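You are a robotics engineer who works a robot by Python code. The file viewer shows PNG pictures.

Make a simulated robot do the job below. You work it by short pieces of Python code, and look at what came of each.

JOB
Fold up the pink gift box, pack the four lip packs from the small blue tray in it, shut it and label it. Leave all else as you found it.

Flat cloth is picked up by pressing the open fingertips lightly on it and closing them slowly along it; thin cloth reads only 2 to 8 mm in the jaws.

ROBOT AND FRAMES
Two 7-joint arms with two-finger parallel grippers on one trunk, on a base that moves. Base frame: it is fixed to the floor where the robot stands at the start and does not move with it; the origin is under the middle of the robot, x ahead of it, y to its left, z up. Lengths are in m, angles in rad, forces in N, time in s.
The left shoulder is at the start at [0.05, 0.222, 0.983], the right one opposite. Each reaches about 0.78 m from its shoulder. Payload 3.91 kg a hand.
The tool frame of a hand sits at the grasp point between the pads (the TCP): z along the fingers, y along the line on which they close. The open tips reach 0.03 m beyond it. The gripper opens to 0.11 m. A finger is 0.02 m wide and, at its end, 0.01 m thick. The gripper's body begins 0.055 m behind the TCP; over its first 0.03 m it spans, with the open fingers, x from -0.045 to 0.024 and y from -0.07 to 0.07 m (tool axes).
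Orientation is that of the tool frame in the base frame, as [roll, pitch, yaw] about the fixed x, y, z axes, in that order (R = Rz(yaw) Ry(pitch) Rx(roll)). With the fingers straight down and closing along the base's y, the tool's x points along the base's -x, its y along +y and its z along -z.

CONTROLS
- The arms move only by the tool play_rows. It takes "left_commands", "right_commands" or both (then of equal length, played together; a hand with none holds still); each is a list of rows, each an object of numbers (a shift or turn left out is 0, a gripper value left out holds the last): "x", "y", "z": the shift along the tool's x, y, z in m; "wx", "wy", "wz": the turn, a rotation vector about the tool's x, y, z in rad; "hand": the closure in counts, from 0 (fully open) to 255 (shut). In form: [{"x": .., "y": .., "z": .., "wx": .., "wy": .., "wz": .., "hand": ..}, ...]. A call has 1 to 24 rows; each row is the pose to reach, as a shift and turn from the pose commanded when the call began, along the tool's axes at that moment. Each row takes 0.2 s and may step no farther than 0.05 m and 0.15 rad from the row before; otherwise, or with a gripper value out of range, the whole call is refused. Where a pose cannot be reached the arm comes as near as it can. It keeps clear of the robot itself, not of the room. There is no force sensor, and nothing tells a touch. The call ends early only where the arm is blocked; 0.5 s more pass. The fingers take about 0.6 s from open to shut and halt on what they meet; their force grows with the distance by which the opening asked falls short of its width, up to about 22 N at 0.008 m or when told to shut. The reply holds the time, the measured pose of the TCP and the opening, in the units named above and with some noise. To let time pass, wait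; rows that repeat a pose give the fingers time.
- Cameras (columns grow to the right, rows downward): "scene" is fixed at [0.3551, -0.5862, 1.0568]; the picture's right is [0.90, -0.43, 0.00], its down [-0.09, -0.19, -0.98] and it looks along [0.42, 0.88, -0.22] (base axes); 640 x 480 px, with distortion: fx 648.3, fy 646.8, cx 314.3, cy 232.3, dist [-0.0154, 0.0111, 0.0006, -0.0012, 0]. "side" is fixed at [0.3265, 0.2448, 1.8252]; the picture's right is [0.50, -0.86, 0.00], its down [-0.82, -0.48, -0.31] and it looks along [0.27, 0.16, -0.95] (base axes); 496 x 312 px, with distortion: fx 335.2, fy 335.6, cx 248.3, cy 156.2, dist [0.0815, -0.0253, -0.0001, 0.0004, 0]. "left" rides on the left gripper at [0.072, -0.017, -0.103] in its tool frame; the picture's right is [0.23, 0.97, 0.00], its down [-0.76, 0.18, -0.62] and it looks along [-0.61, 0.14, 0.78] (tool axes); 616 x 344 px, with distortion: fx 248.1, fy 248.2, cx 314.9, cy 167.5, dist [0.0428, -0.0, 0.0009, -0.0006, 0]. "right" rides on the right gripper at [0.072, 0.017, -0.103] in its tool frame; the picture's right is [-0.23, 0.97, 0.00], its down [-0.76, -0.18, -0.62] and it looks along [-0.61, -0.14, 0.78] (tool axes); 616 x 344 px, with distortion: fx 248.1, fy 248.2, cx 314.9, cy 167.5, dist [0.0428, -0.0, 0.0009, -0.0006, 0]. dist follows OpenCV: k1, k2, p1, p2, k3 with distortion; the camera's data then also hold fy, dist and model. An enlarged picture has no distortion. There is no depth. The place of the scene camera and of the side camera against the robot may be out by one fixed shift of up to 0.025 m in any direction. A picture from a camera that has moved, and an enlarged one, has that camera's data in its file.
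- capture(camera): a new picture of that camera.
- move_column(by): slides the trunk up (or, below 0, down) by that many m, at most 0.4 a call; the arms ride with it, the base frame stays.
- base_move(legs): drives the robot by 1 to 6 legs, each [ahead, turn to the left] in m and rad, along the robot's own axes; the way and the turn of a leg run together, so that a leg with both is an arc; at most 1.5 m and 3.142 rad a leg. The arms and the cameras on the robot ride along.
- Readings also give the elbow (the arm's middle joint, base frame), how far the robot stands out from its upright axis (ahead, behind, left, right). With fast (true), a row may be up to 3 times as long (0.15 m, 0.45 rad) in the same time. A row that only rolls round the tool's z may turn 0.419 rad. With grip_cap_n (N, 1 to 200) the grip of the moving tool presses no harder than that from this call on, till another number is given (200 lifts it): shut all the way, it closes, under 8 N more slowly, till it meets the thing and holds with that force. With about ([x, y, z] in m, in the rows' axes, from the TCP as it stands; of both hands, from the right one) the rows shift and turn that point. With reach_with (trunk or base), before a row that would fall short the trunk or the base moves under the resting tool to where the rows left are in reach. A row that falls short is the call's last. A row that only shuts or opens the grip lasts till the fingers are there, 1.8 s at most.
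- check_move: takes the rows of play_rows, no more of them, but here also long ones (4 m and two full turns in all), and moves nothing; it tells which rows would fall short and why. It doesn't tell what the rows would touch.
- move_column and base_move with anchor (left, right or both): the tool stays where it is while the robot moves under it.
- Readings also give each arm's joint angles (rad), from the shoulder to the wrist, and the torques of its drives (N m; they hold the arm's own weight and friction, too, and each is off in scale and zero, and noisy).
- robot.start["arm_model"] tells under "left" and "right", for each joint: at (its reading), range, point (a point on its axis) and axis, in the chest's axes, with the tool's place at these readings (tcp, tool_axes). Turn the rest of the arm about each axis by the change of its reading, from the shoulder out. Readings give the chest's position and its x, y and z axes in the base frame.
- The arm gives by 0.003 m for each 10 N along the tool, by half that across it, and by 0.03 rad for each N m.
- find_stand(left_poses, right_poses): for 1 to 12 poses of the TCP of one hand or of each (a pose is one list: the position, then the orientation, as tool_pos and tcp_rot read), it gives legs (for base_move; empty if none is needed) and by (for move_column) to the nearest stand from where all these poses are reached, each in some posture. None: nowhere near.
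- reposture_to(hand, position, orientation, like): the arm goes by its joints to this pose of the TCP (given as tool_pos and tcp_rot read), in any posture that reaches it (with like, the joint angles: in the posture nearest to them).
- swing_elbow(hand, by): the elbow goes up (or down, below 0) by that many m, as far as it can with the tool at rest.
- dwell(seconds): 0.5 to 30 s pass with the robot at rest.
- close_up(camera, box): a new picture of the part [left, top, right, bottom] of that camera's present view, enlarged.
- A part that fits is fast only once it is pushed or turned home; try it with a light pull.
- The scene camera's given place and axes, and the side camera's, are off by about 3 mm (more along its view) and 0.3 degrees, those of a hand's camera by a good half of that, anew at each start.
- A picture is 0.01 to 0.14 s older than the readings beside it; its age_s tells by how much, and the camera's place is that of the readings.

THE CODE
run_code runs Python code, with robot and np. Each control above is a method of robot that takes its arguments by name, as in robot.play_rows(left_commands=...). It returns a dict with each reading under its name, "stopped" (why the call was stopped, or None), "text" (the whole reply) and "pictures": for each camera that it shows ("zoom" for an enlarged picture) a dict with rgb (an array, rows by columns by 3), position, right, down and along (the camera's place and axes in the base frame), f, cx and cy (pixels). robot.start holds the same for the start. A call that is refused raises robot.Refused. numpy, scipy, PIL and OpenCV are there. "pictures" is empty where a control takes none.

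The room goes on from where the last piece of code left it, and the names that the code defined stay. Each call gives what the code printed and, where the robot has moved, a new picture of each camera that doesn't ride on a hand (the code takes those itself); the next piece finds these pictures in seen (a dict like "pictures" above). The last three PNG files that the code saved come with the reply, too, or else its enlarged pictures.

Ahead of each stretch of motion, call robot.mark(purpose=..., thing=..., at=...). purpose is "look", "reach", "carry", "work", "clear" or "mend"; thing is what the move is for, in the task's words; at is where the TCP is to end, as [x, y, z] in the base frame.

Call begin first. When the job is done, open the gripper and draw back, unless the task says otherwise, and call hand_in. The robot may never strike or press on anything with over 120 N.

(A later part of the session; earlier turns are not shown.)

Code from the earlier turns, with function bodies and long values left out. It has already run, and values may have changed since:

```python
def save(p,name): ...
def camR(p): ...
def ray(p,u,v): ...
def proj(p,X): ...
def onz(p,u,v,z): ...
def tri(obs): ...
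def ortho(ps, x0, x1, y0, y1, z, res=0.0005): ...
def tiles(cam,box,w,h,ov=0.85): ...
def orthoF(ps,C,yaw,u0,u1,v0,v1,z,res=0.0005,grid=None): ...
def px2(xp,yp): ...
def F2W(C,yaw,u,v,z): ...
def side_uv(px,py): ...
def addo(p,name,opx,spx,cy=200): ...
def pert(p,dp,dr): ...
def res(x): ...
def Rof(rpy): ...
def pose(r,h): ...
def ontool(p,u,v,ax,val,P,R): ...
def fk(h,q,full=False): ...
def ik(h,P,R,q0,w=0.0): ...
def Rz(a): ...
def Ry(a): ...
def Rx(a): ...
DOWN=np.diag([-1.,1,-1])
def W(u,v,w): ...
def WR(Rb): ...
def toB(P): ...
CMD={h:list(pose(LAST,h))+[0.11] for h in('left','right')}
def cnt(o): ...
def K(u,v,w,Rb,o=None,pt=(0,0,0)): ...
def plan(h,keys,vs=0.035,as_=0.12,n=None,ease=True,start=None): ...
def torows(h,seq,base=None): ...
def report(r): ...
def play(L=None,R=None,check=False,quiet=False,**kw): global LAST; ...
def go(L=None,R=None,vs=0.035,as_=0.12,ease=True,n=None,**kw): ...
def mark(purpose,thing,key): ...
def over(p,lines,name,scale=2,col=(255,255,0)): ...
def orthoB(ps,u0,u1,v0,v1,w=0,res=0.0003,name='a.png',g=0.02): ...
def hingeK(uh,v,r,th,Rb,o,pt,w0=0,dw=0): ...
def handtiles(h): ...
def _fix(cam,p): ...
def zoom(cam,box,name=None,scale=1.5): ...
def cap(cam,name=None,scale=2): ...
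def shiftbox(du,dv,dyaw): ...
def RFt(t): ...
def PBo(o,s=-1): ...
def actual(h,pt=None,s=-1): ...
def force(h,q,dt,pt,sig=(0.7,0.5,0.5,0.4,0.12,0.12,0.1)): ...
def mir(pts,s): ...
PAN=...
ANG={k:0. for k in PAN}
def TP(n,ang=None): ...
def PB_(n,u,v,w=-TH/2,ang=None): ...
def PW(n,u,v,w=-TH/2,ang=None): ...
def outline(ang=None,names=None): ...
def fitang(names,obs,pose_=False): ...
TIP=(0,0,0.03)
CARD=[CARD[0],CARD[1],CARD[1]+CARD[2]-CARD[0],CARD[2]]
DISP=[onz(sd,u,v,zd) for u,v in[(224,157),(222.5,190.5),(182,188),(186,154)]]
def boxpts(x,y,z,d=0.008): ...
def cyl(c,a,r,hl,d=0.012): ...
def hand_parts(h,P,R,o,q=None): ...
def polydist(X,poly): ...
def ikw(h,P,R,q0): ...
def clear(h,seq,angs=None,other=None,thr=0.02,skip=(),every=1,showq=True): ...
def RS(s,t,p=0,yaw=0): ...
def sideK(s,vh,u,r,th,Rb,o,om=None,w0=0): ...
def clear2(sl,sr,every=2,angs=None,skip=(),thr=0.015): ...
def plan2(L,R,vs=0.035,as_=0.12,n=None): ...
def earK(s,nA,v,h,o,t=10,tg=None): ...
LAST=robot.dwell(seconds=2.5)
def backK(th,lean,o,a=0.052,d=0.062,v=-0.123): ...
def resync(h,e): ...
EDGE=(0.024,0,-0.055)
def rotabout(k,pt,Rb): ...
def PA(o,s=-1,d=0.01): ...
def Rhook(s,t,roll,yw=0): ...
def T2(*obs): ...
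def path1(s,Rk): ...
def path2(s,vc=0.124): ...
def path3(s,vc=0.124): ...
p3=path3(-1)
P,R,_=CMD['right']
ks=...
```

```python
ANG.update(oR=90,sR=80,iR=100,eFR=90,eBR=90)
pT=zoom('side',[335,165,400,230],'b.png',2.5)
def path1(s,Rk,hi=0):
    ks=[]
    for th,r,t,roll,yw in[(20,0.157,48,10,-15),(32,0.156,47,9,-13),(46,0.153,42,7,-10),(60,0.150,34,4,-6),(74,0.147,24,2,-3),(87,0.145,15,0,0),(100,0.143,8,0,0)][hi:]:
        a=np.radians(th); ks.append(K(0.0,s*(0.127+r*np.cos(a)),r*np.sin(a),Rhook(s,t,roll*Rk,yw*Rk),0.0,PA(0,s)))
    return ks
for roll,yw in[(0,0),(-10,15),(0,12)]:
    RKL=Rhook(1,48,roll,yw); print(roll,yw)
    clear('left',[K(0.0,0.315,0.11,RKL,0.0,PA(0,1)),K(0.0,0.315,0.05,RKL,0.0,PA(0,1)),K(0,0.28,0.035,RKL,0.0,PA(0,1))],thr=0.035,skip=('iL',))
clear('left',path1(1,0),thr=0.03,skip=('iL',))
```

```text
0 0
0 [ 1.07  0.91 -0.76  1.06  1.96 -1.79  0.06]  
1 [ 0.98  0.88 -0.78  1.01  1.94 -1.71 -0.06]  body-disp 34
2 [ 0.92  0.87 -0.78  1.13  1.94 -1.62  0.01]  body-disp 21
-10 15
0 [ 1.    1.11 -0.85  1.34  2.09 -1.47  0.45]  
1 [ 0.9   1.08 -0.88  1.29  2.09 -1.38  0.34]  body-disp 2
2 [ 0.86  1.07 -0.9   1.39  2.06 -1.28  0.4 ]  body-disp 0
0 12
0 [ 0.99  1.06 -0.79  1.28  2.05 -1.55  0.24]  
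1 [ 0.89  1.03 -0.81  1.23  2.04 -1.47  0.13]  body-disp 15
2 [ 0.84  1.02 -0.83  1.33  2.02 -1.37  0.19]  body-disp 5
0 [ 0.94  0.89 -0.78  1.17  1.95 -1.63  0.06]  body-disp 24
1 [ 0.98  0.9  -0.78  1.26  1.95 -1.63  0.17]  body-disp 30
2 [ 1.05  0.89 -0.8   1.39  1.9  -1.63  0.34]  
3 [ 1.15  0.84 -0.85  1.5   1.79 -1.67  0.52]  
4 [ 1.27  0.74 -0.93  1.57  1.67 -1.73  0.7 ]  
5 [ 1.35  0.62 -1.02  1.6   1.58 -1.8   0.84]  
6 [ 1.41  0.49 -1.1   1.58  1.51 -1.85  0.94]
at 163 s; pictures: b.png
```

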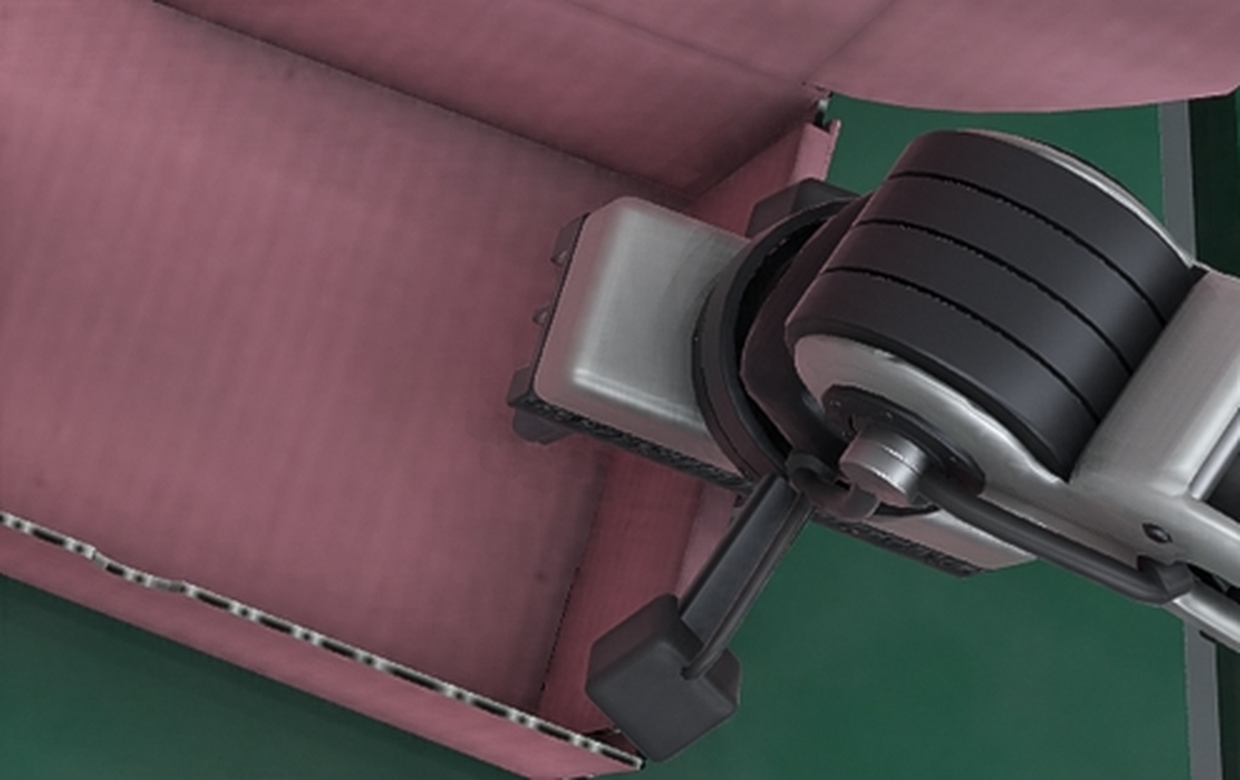

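```python
kR0=K(0.002,-0.1240,0.020,DOWN,0.0,TIP)
sr=[K(0.003,-0.1235,0.023,Ry(-2)@DOWN,0.022,TIP),K(0.002,-0.124,0.022,DOWN,0.0,TIP),K(0.002,-0.124,0.022,DOWN,0.0,TIP),kR0]
RKL=Rhook(1,48,0,0)
Pa,Ra=pose(LAST,'left'); R=CMD['left'][1]
kl=[(Pa-[0,0,0.001],R,0.03),(Pa-R[:,2]*0.045+[0,0,0.02],R,0.03),K(-0.025,0.195,0.135,RS(1,18,20),0.012,TIP),K(0.006,0.30,0.125,Rhook(1,42,0),0.0,TIP),K(0.008,0.322,0.062,RKL,0.0,PA(0,1))]
sl=plan('left',kl,vs=0.03); clear('left',sl,every=2,thr=0.02)
sl=[tuple(CMD['left'])]*4+sl; n=len(sl)
sr=sr+[kR0]*(n-4-6)+[rotabout(kR0,(0,-0.128,-0.003),Rx(a)) for a in(0.8,2.5,4.8,7,8.6,9)]
play(sl,sr,check=True)
```

```text
0 [ 1.3   0.71 -1.58  2.06  0.62 -1.32  1.37]  body-eFL 4, cam-F 11, cam-eFL 13
2 [ 1.36  0.73 -1.54  2.15  0.7  -1.41  1.38]  
4 [ 1.43  0.79 -1.46  2.24  0.85 -1.46  1.35]  
6 [ 1.46  0.99 -1.32  2.16  1.29 -1.34  1.03]  
8 [ 1.42  1.09 -1.23  1.93  1.68 -1.33  0.67]  
10 [ 1.37  1.06 -1.19  1.56  1.96 -1.47  0.36]  
12 [ 1.35  0.98 -1.17  1.22  2.09 -1.63  0.16]  
14 [ 1.29  0.96 -1.16  1.06  2.14 -1.66  0.02]  
16 [ 1.2   0.92 -1.16  0.94  2.16 -1.64 -0.13]  
check 21 rows: every row is in reach
at 163 s; pictures: scene, side
```

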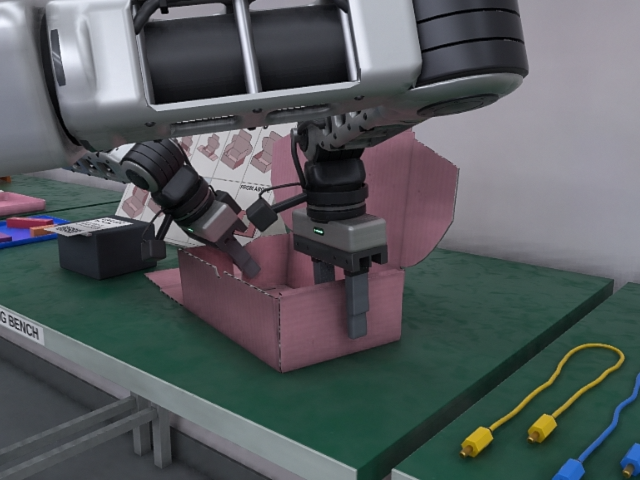

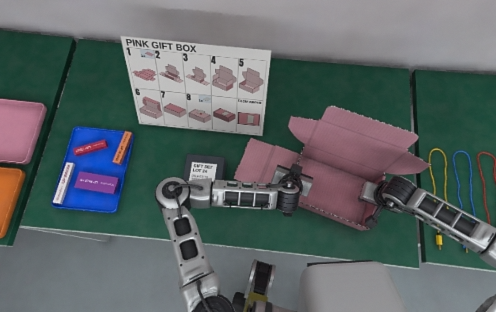

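```python
k_open=(Pa-[0,0,0.001],R,0.03)
sl=[tuple(CMD['left'])]*3+[k_open]*2+plan('left',kl[1:],vs=0.03,start=k_open); n=len(sl)
sr=sr[:4]+[kR0]*(n-4-6)+sr[-6:]
mark('reach','left side wall of the pink gift box',kl[-1])
play(sl,sr)
pB=zoom('scene',[100,150,420,390],'a.png',1.5); pC=cap('left','c.png'); pT=zoom('side',[215,100,415,250],'b.png',2.5)
```

```text
t 167.7 stopped None chest z 1.0632
L box [0.0087 0.3515 0.0754] err_mm [0.7 0.5 0.8] rot_err [-0.004  0.    -0.004] grip 0.0001 q [ 1.22  0.92 -1.2   0.92  2.18 -1.65 -0.14] tq [14.2  2.9  5.3  0.9  0.8  0.   0.1]
R box [ 0.0032 -0.1327  0.054 ] err_mm [ 1.2 -0.3  4. ] rot_err [-0.007 -0.013 -0.003] grip 0.0090 q [ 1.71  0.72 -1.88  1.8  -1.47  1.2  -1.99] tq [ 5.3  0.2  4.  -1.2  0.1 -0.6 -0.2]
at 168 s; pictures: scene, side, a.png, c.png, b.png
```

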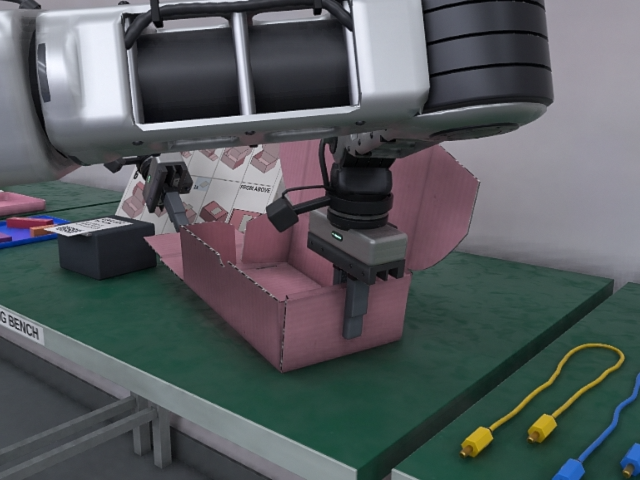

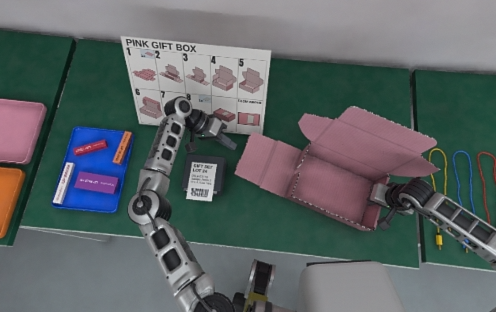

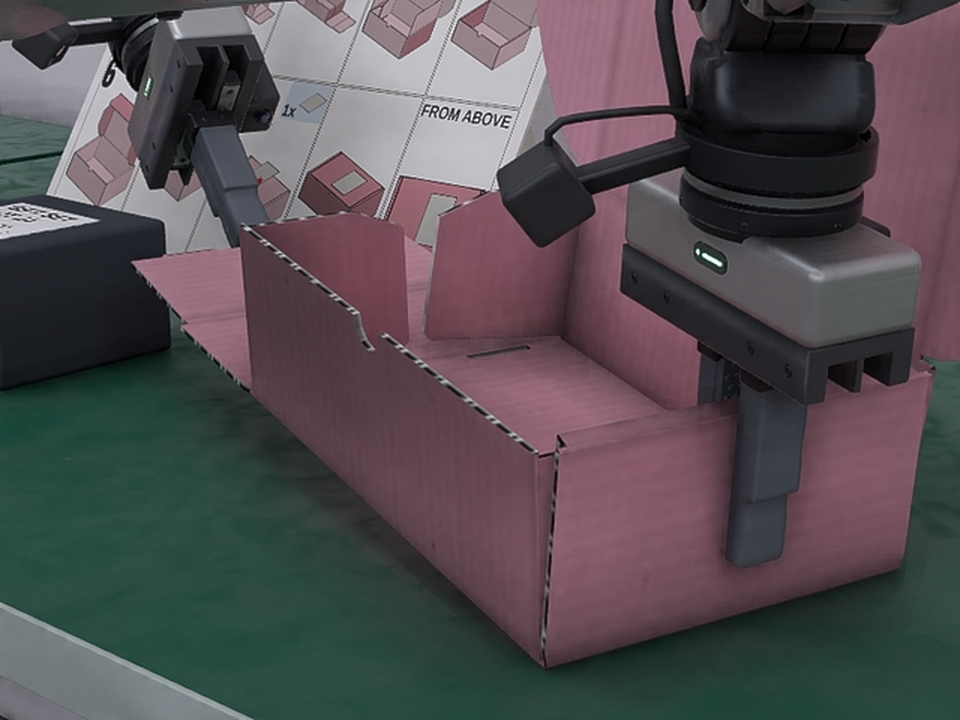

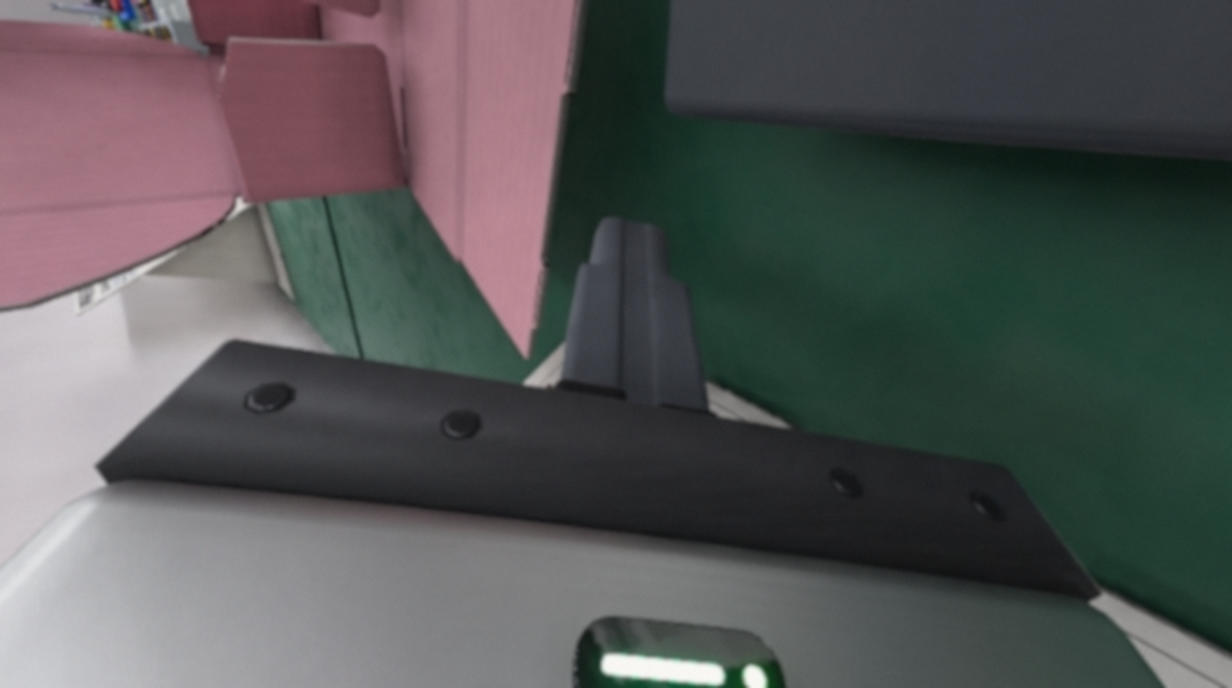

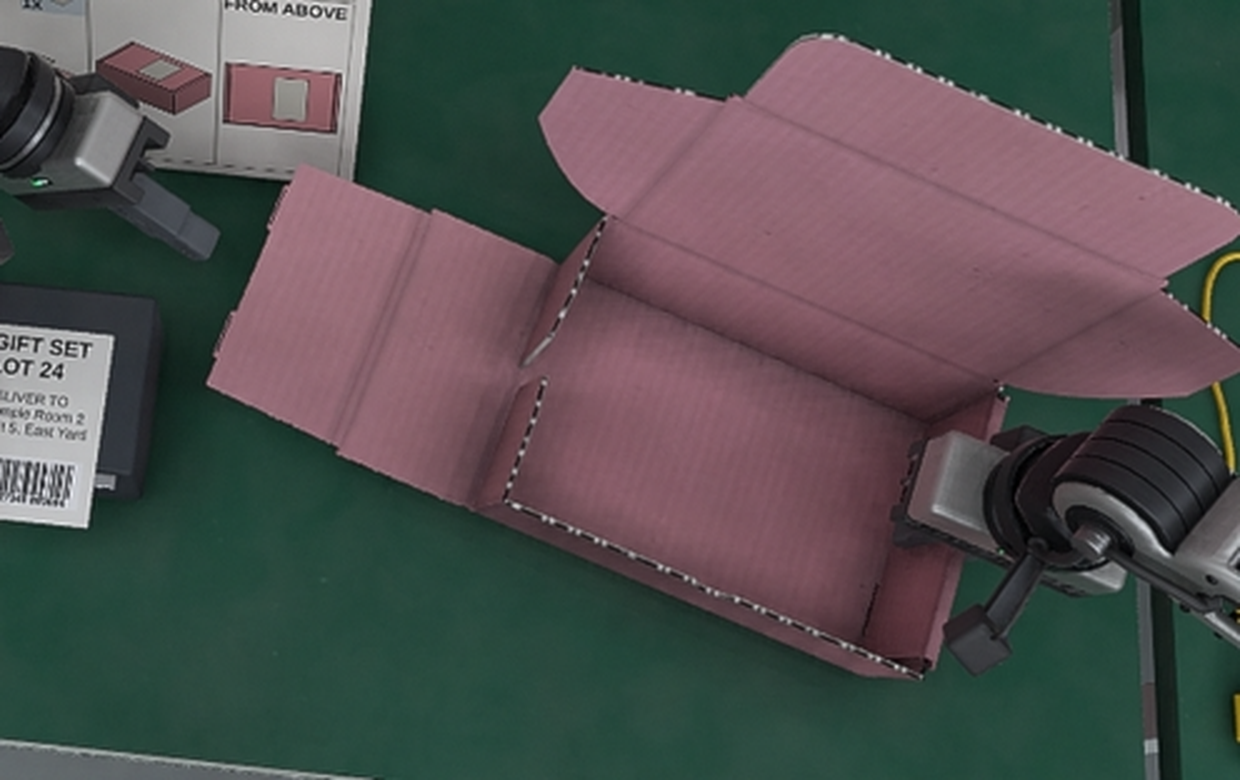

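```python
import inspect
pA=cap('scene','a.png',1.5)
pT=cap('side','b.png',2.5)
pC=cap('left','c.png',2)
print(LAST['text'][:1500])
```

```text
time_s: 167.7
left_tool_pos: [0.6082, 0.483, 0.8579]
left_tcp_rot: [-2.3, 0.0, -2.995]
left_grip_width: 0.0001
left_joint angles: [1.222, 0.922, -1.196, 0.92, 2.18, -1.649, -0.14]
left_joint torques: [14.15, 2.89, 5.28, 0.87, 0.82, 0.02, 0.1]
left_elbow: [0.3181, 0.5215, 1.0022]
right_tool_pos: [0.6755, 0.0035, 0.8365]
right_tcp_rot: [2.991, 0.013, -2.994]
right_grip_width: 0.009
right_joint angles: [1.709, 0.724, -1.876, 1.798, -1.468, 1.196, -1.991]
right_joint torques: [5.28, 0.2, 4.01, -1.15, 0.06, -0.56, -0.21]
right_elbow: [0.586, -0.292, 1.088]
left joints allow a turn about the tool's z of: [2.793, -3.316]
right joints allow a turn about the tool's z of: [5.236, -0.873]
trunk travel left (down, up): [-0.306, 0.177]
robot x, y, heading: [0.2064, 0.0256, 0.26]
stands out: [0.56, 0.293, 0.527, 0.473]
chest position: [0.2074, 0.0274, 1.0632]
chest axes: [[0.9661, 0.2582, 0.0008], [-0.2582, 0.9661, -0.0002], [-0.0009, 0.0, 1.0]]
at 168 s; pictures: a.png, b.png, c.png
```

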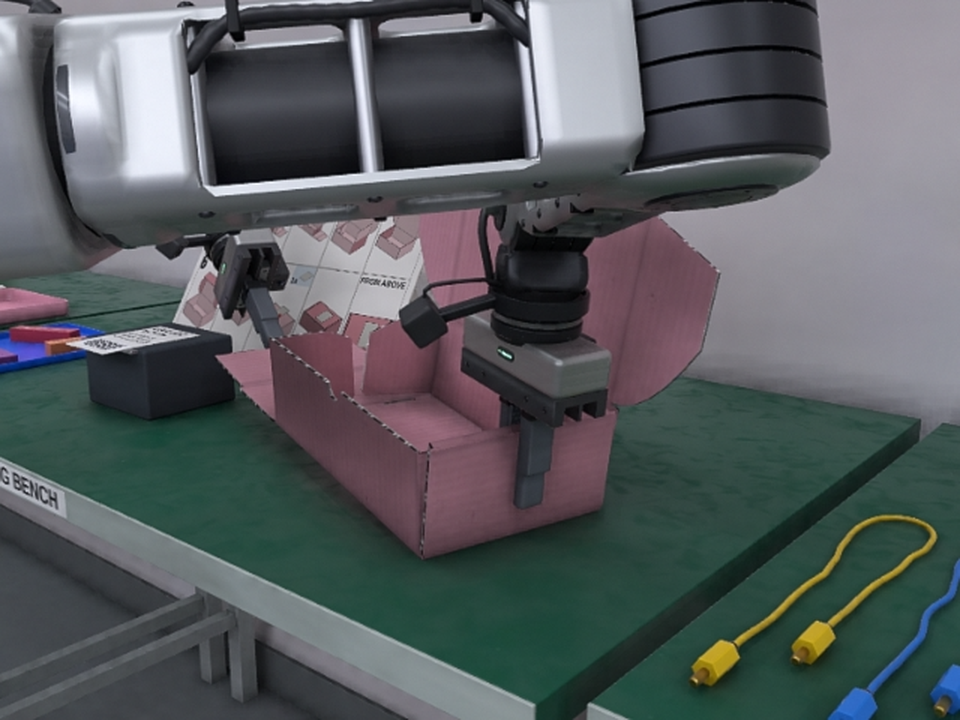

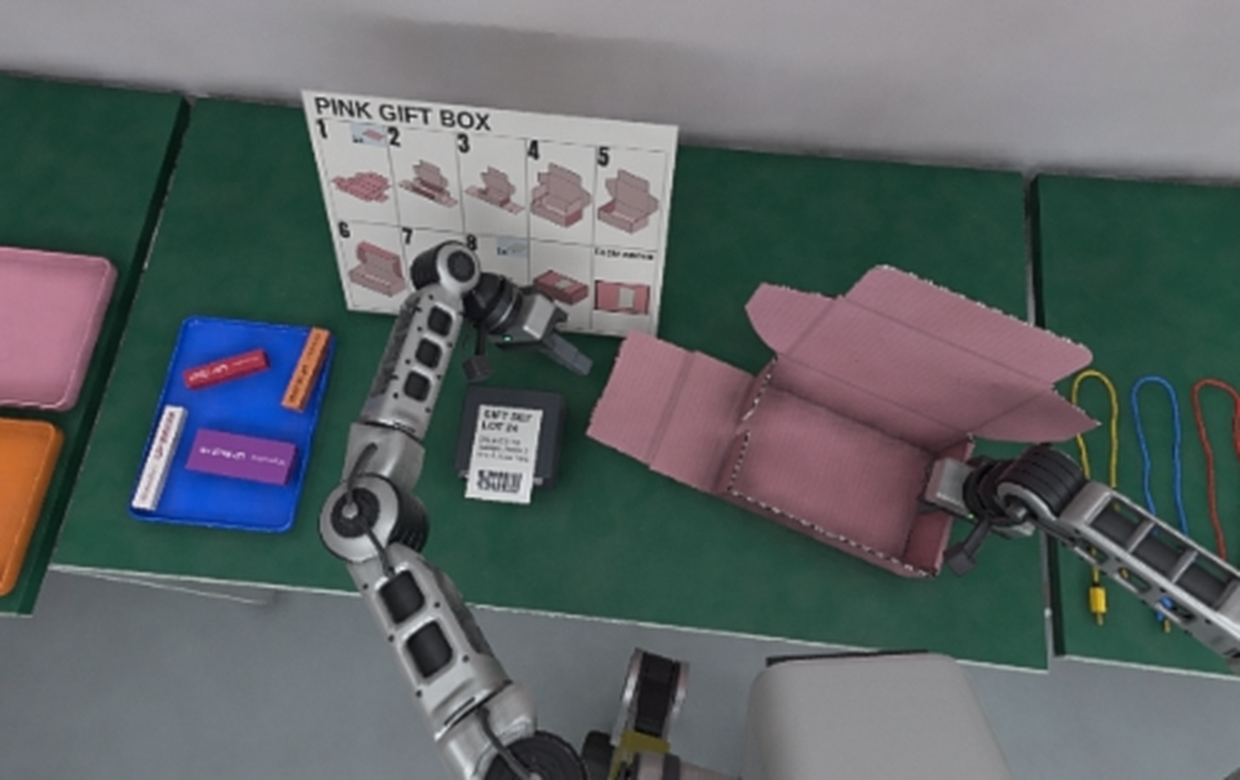

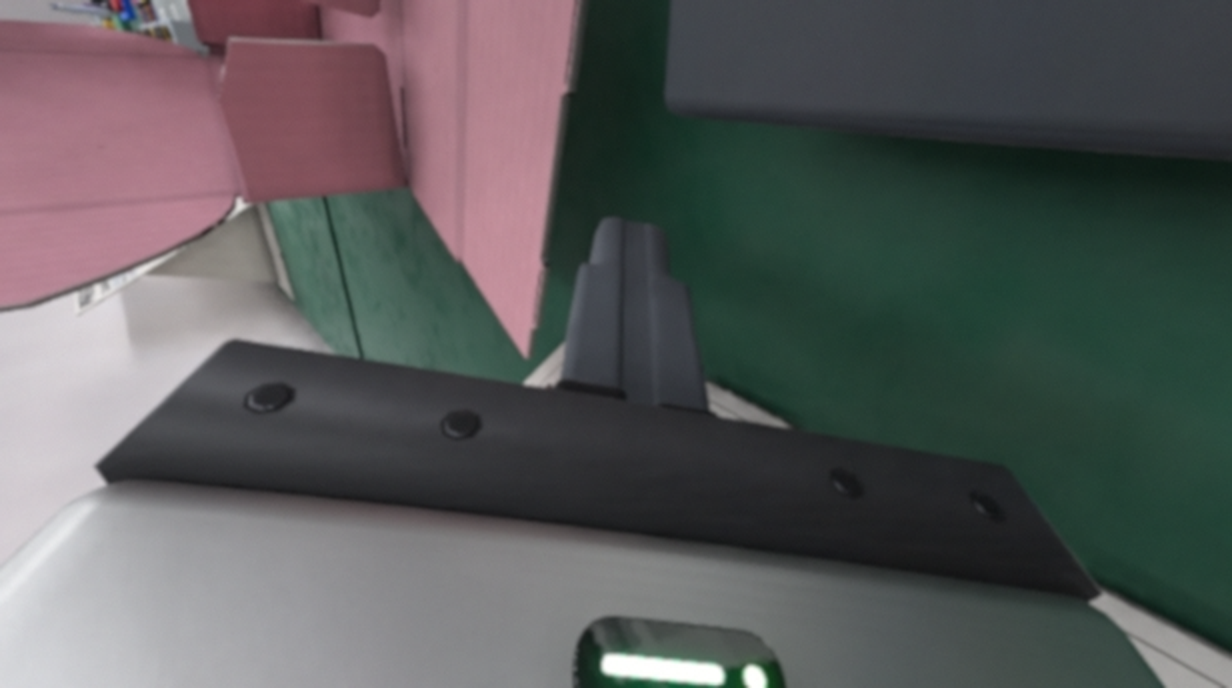

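```python
print('front',T2((pA,1.5,216,356),(pT,2.5,587,434)))
print('back',T2((pC,2,527,357),(pT,2.5,632,331)))
print(actual('left',PA(0,1)), actual('left',TIP), actual('right',TIP))
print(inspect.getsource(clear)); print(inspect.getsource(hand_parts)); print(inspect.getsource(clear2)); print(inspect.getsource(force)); print(PAN); print(ANG); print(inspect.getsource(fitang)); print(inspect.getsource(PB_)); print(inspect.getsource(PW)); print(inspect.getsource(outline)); print(CARD,DISP)
```

```text
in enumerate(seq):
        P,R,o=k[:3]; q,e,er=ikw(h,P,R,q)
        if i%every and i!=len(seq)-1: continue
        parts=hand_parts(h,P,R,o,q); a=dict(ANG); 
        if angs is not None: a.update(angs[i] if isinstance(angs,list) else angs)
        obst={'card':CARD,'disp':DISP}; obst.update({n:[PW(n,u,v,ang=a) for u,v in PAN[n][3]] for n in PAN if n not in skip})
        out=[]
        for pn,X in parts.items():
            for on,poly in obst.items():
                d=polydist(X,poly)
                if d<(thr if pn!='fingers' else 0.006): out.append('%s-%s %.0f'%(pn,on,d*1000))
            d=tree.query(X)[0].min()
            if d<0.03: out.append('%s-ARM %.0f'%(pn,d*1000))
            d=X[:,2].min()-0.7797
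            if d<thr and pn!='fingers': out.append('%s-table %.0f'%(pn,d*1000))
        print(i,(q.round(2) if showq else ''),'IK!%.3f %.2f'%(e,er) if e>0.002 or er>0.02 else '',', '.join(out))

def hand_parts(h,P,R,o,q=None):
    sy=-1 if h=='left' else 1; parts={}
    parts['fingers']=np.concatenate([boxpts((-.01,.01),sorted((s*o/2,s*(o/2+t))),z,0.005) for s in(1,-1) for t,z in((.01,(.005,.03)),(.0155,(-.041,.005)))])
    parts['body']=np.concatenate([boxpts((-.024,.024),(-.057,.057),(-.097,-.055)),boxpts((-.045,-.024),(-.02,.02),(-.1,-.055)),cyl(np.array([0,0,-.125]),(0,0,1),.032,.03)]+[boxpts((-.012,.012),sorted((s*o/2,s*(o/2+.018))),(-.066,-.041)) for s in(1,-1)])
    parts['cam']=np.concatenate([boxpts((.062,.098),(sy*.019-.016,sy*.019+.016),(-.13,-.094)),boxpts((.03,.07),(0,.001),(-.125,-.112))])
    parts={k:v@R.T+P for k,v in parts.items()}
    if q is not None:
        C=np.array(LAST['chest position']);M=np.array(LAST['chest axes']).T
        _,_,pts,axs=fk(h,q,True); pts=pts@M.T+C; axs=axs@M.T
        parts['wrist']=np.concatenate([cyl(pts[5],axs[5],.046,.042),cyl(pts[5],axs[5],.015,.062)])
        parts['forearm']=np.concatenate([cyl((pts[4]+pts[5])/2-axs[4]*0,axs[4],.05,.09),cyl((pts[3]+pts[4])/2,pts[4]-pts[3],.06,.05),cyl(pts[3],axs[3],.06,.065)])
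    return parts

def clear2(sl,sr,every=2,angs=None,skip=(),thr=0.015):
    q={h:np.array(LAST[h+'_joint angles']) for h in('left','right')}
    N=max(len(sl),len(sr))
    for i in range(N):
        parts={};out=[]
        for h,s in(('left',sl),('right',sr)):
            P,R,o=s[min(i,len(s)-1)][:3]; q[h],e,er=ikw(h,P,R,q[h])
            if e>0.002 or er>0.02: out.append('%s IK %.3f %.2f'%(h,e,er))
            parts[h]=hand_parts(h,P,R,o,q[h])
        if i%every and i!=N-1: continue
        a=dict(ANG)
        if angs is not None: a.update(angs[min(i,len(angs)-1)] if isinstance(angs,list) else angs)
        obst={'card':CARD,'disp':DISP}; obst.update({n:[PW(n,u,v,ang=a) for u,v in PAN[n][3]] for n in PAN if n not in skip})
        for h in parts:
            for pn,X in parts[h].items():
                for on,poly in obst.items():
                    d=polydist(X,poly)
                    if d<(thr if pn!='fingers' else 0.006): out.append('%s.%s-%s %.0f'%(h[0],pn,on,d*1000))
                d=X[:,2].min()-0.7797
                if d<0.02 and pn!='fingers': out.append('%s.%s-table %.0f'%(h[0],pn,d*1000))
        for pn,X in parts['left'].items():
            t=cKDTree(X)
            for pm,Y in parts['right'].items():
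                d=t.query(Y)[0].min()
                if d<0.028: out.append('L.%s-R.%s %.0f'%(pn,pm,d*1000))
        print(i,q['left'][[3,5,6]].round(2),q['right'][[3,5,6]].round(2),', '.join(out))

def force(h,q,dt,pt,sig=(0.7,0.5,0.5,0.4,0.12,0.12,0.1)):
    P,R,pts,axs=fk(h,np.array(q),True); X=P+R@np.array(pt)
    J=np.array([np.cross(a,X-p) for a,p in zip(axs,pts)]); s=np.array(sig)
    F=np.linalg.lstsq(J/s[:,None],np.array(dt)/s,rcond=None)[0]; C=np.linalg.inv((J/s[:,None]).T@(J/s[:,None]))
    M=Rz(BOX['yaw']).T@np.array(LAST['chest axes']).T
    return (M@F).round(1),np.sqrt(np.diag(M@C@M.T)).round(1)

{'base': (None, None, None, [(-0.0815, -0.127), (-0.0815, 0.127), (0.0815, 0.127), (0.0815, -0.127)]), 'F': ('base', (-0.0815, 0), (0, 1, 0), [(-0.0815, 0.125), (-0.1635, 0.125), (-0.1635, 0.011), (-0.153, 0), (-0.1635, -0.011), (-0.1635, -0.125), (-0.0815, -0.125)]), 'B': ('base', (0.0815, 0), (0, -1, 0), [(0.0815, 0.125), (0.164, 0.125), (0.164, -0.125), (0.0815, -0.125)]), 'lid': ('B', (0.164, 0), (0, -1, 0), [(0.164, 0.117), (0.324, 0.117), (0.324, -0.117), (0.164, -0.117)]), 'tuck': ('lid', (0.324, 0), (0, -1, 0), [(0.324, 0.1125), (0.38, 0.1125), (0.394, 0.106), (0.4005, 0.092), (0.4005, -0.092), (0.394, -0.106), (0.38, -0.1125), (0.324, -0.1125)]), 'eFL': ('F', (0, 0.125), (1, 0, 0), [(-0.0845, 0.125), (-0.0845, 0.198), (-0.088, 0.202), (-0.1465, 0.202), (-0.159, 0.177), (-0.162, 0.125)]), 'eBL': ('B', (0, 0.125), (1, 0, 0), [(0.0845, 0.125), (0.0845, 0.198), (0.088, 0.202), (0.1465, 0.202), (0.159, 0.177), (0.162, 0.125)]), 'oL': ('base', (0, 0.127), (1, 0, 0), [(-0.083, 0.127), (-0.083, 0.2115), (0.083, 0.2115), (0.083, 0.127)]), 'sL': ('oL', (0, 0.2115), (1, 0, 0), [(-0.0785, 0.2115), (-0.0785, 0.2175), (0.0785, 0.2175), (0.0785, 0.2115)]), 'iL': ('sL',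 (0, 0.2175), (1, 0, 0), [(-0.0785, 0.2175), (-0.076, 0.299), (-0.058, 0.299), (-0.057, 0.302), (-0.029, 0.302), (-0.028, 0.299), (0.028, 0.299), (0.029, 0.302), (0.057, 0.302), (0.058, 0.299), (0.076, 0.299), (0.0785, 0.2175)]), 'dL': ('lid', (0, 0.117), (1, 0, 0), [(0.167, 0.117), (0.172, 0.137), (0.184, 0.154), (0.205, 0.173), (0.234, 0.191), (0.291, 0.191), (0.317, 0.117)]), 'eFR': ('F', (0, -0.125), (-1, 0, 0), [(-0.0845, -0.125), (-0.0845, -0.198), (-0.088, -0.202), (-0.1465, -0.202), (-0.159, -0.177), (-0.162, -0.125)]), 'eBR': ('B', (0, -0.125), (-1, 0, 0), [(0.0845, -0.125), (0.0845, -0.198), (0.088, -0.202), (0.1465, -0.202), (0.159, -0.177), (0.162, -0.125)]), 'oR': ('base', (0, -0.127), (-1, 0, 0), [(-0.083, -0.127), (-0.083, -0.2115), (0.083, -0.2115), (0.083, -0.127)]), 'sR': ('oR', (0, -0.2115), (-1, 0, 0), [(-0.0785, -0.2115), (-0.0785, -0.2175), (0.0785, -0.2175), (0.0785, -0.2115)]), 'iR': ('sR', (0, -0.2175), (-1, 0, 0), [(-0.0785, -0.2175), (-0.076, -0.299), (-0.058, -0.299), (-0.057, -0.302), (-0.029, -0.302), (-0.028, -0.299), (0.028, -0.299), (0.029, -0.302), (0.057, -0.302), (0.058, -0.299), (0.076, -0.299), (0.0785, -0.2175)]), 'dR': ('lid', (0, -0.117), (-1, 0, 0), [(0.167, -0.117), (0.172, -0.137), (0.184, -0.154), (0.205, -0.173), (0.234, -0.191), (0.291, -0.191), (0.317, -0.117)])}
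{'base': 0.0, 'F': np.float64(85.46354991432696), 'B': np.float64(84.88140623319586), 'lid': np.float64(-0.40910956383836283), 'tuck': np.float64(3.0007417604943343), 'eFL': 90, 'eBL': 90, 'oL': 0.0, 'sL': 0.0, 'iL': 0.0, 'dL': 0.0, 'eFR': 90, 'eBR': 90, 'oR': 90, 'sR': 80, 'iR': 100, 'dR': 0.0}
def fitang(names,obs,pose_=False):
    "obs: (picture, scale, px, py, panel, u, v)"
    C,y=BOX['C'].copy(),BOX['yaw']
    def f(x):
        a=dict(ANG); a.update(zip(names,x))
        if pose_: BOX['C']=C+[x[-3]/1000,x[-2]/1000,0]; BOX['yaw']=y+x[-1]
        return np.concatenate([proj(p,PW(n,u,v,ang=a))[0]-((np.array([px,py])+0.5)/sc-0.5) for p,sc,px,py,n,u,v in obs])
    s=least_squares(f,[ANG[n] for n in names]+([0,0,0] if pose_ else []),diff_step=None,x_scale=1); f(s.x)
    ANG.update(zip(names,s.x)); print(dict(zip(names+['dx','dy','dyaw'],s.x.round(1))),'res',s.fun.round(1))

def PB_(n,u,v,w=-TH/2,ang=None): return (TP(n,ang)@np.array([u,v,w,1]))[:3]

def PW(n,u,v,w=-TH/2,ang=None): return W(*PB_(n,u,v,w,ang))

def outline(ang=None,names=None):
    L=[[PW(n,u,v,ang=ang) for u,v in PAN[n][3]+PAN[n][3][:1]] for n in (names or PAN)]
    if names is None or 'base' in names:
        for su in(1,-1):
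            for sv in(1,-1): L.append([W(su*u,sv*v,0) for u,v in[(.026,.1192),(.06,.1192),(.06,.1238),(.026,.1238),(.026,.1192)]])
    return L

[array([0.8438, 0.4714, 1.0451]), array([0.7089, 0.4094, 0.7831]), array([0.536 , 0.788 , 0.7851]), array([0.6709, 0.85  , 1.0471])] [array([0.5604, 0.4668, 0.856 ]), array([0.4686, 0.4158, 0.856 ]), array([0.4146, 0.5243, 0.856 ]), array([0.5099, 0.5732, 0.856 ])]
at 168 s; pictures: none, as the robot has not moved
```

```python
print('front',T2((pA,1.5,216,356),(pT,2.5,587,434)))
print('back',T2((pC,2,527,357),(pT,2.5,632,331)))
print(actual('left',PA(0,1)), actual('left',TIP), actual('right',TIP))
```

```text
front (array([-0.0745,  0.2945,  0.062 ]), array([0., 0.]))
back (array([0.0759, 0.2944, 0.0594]), array([0.0025, 0.0025]))
[0.0085 0.3225 0.0629] [0.0086 0.3291 0.0554] [ 0.0036 -0.1282  0.0243]
at 168 s; pictures: none, as the robot has not moved
```

```python
KL=lambda v,w,u=0.008,t=48: K(u,v,w,Rhook(1,t,0,0),0.0,PA(0,1))
sA=plan('left',[KL(0.305,0.047),KL(0.280,0.042)],vs=0.018)
startB=[sA[-1][0],sA[-1][1],0.0]
keysB=[KL(0.277,0.056),KL(0.272,0.067,0.007),KL(0.266,0.076,0.005),KL(0.259,0.083,0.003,47)]
sB=[(k[0],k[1],0.0) for k in keysB]
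sC=plan('left',path1(1,0,2),vs=0.022,ease=False,start=[sB[-1][0],sB[-1][1],0.0])
sl=sA+sB+sC
sr=[tuple(CMD['right'])]*len(sA)+[rotabout(kR0,(0,-0.128,-0.003),Rx(a)) for a in (7.5,5,2.3,0.4,0)]
print(len(sA),len(sB),len(sC), kR0[2])
clear2(sl,sr,every=1,skip=('oL','sL','iL','oR','sR','iR','eFR','eBR','base'))
play(sl,sr,check=True)
```

```text
4 4 9 0.0
0 [ 0.97 -1.61 -0.12] [ 1.79  1.19 -2.01] 
1 [ 1.01 -1.57 -0.11] [ 1.79  1.19 -2.01] 
2 [ 1.05 -1.53 -0.08] [ 1.79  1.19 -2.01] 
3 [ 1.1  -1.5  -0.05] [ 1.79  1.19 -2.01] 
4 [ 1.12 -1.51 -0.02] [ 1.79  1.21 -1.99] 
5 [ 1.16 -1.51  0.02] [ 1.77  1.24 -1.97] 
6 [ 1.2  -1.51  0.05] [ 1.76  1.27 -1.94] 
7 [ 1.25 -1.49  0.09] [ 1.75  1.3  -1.93] 
8 [ 1.33 -1.48  0.19] [ 1.74  1.3  -1.92] 
9 [ 1.4  -1.48  0.28] [ 1.74  1.3  -1.92] 
10 [ 1.46 -1.48  0.39] [ 1.74  1.3  -1.92] 
11 [ 1.51 -1.5   0.49] [ 1.74  1.3  -1.92] 
12 [ 1.56 -1.53  0.6 ] [ 1.74  1.3  -1.92] 
13 [ 1.58 -1.56  0.7 ] [ 1.74  1.3  -1.92] 
14 [ 1.6  -1.6   0.79] [ 1.74  1.3  -1.92] 
15 [ 1.6  -1.63  0.87] [ 1.74  1.3  -1.92] 
16 [ 1.58 -1.65  0.94] [ 1.74  1.3  -1.92] 
check 17 rows: every row is in reach
at 168 s; pictures: scene, side
```

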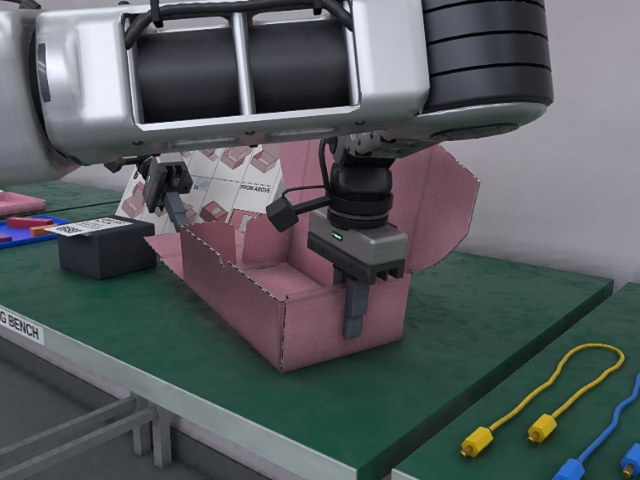

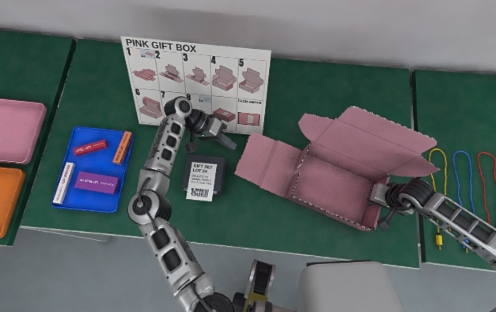

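```python
mark('work','left side wall of the pink gift box',sl[-1])
r=play(sl,sr)
pC=cap('left','c.png',2); pA=cap('scene','a.png',1.5); pT=zoom('side',[230,80,460,250],'b.png',1.5)
```

```text
t 171.5 stopped None chest z 1.063
L box [0.0002 0.119  0.1698] err_mm [0.2 2.8 0.7] rot_err [ 0.002 -0.001 -0.001] grip 0.0001 q [ 1.66  0.56 -1.44  1.58  1.74 -1.64  0.92] tq [16.  -0.5  6.1 -0.2  0.3  0.3  0.2]
R box [ 0.0022 -0.1236  0.0552] err_mm [0.2 0.4 5.2] rot_err [-0.002 -0.015 -0.001] grip 0.0090 q [ 1.74  0.6  -1.91  1.75 -1.49  1.31 -1.92] tq [ 5.8 -0.2  3.8 -1.   0.2 -0.4 -0.2]
at 171 s; pictures: scene, side, c.png, a.png, b.png
```

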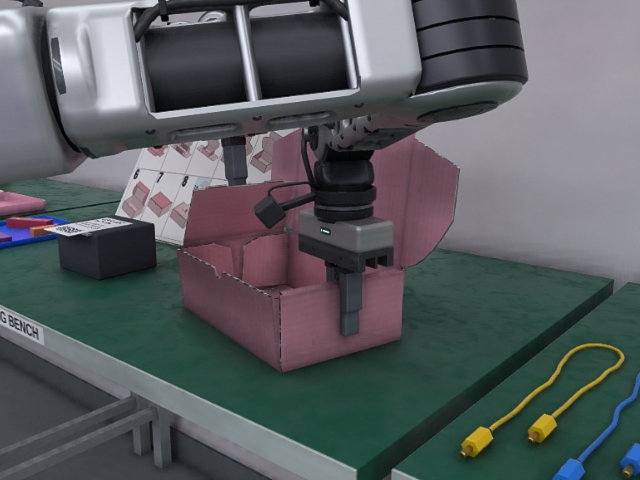

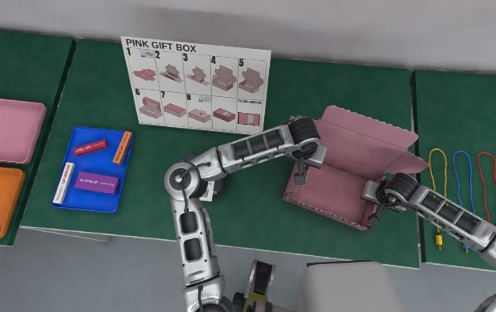

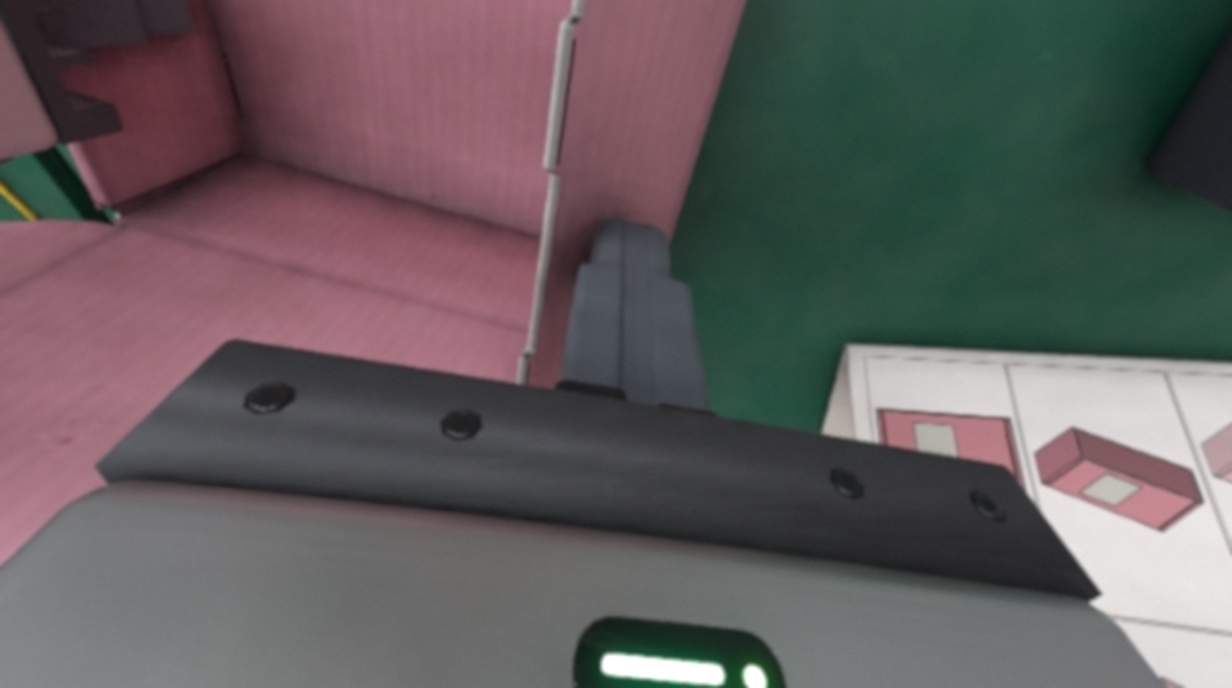

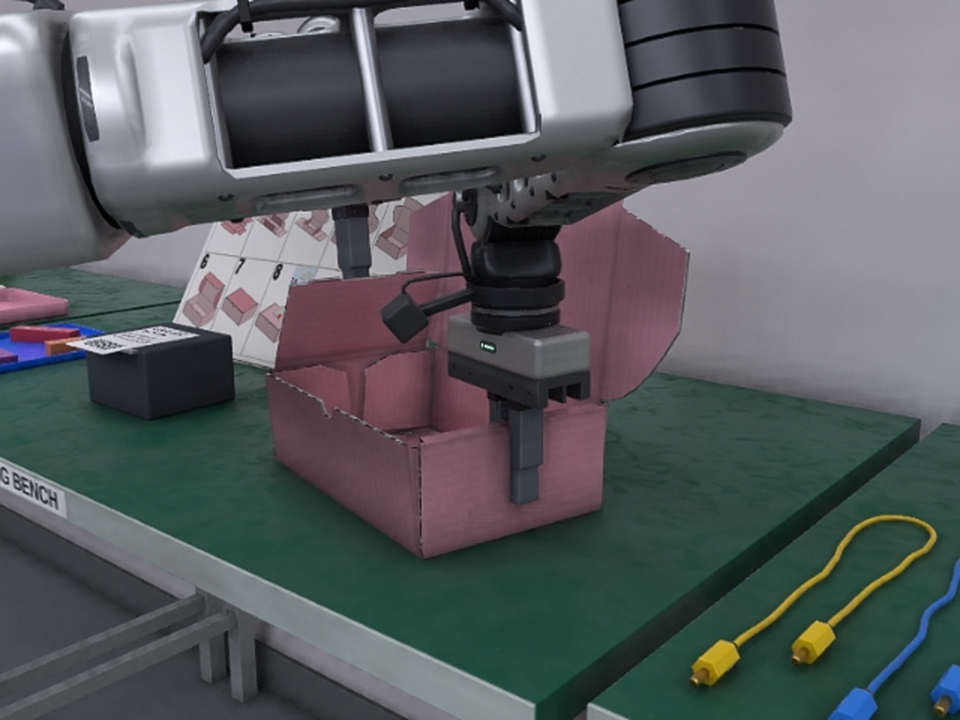

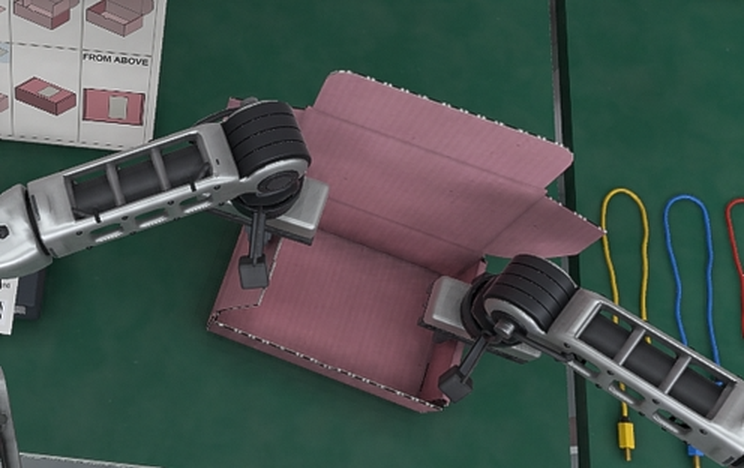

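```python
pZ=zoom('scene',[160,160,320,320],'a.png',2)
pR=cap('right','c.png',2)
fitang(['oL','iL'],[(pA,1.5,290,284,'iL',-0.076,0.299),(pA,1.5,273,371,'oL',-0.083,0.2115),(pC,2,552,172,'iL',-0.029,0.302),(pC,2,566,22,'iL',-0.057,0.302),(pC,2,526,355,'iL',0.029,0.302)])
over(pZ,outline(),'b.png',2)
```

```text
{'oL': np.float64(91.1), 'iL': np.float64(-340.3)} res [-0.8 -1.9 -0.8 -1.3 -0.7 -2.9  1.9 -3.2 -0.7  2.8]
at 171 s; pictures: a.png, c.png, b.png
```

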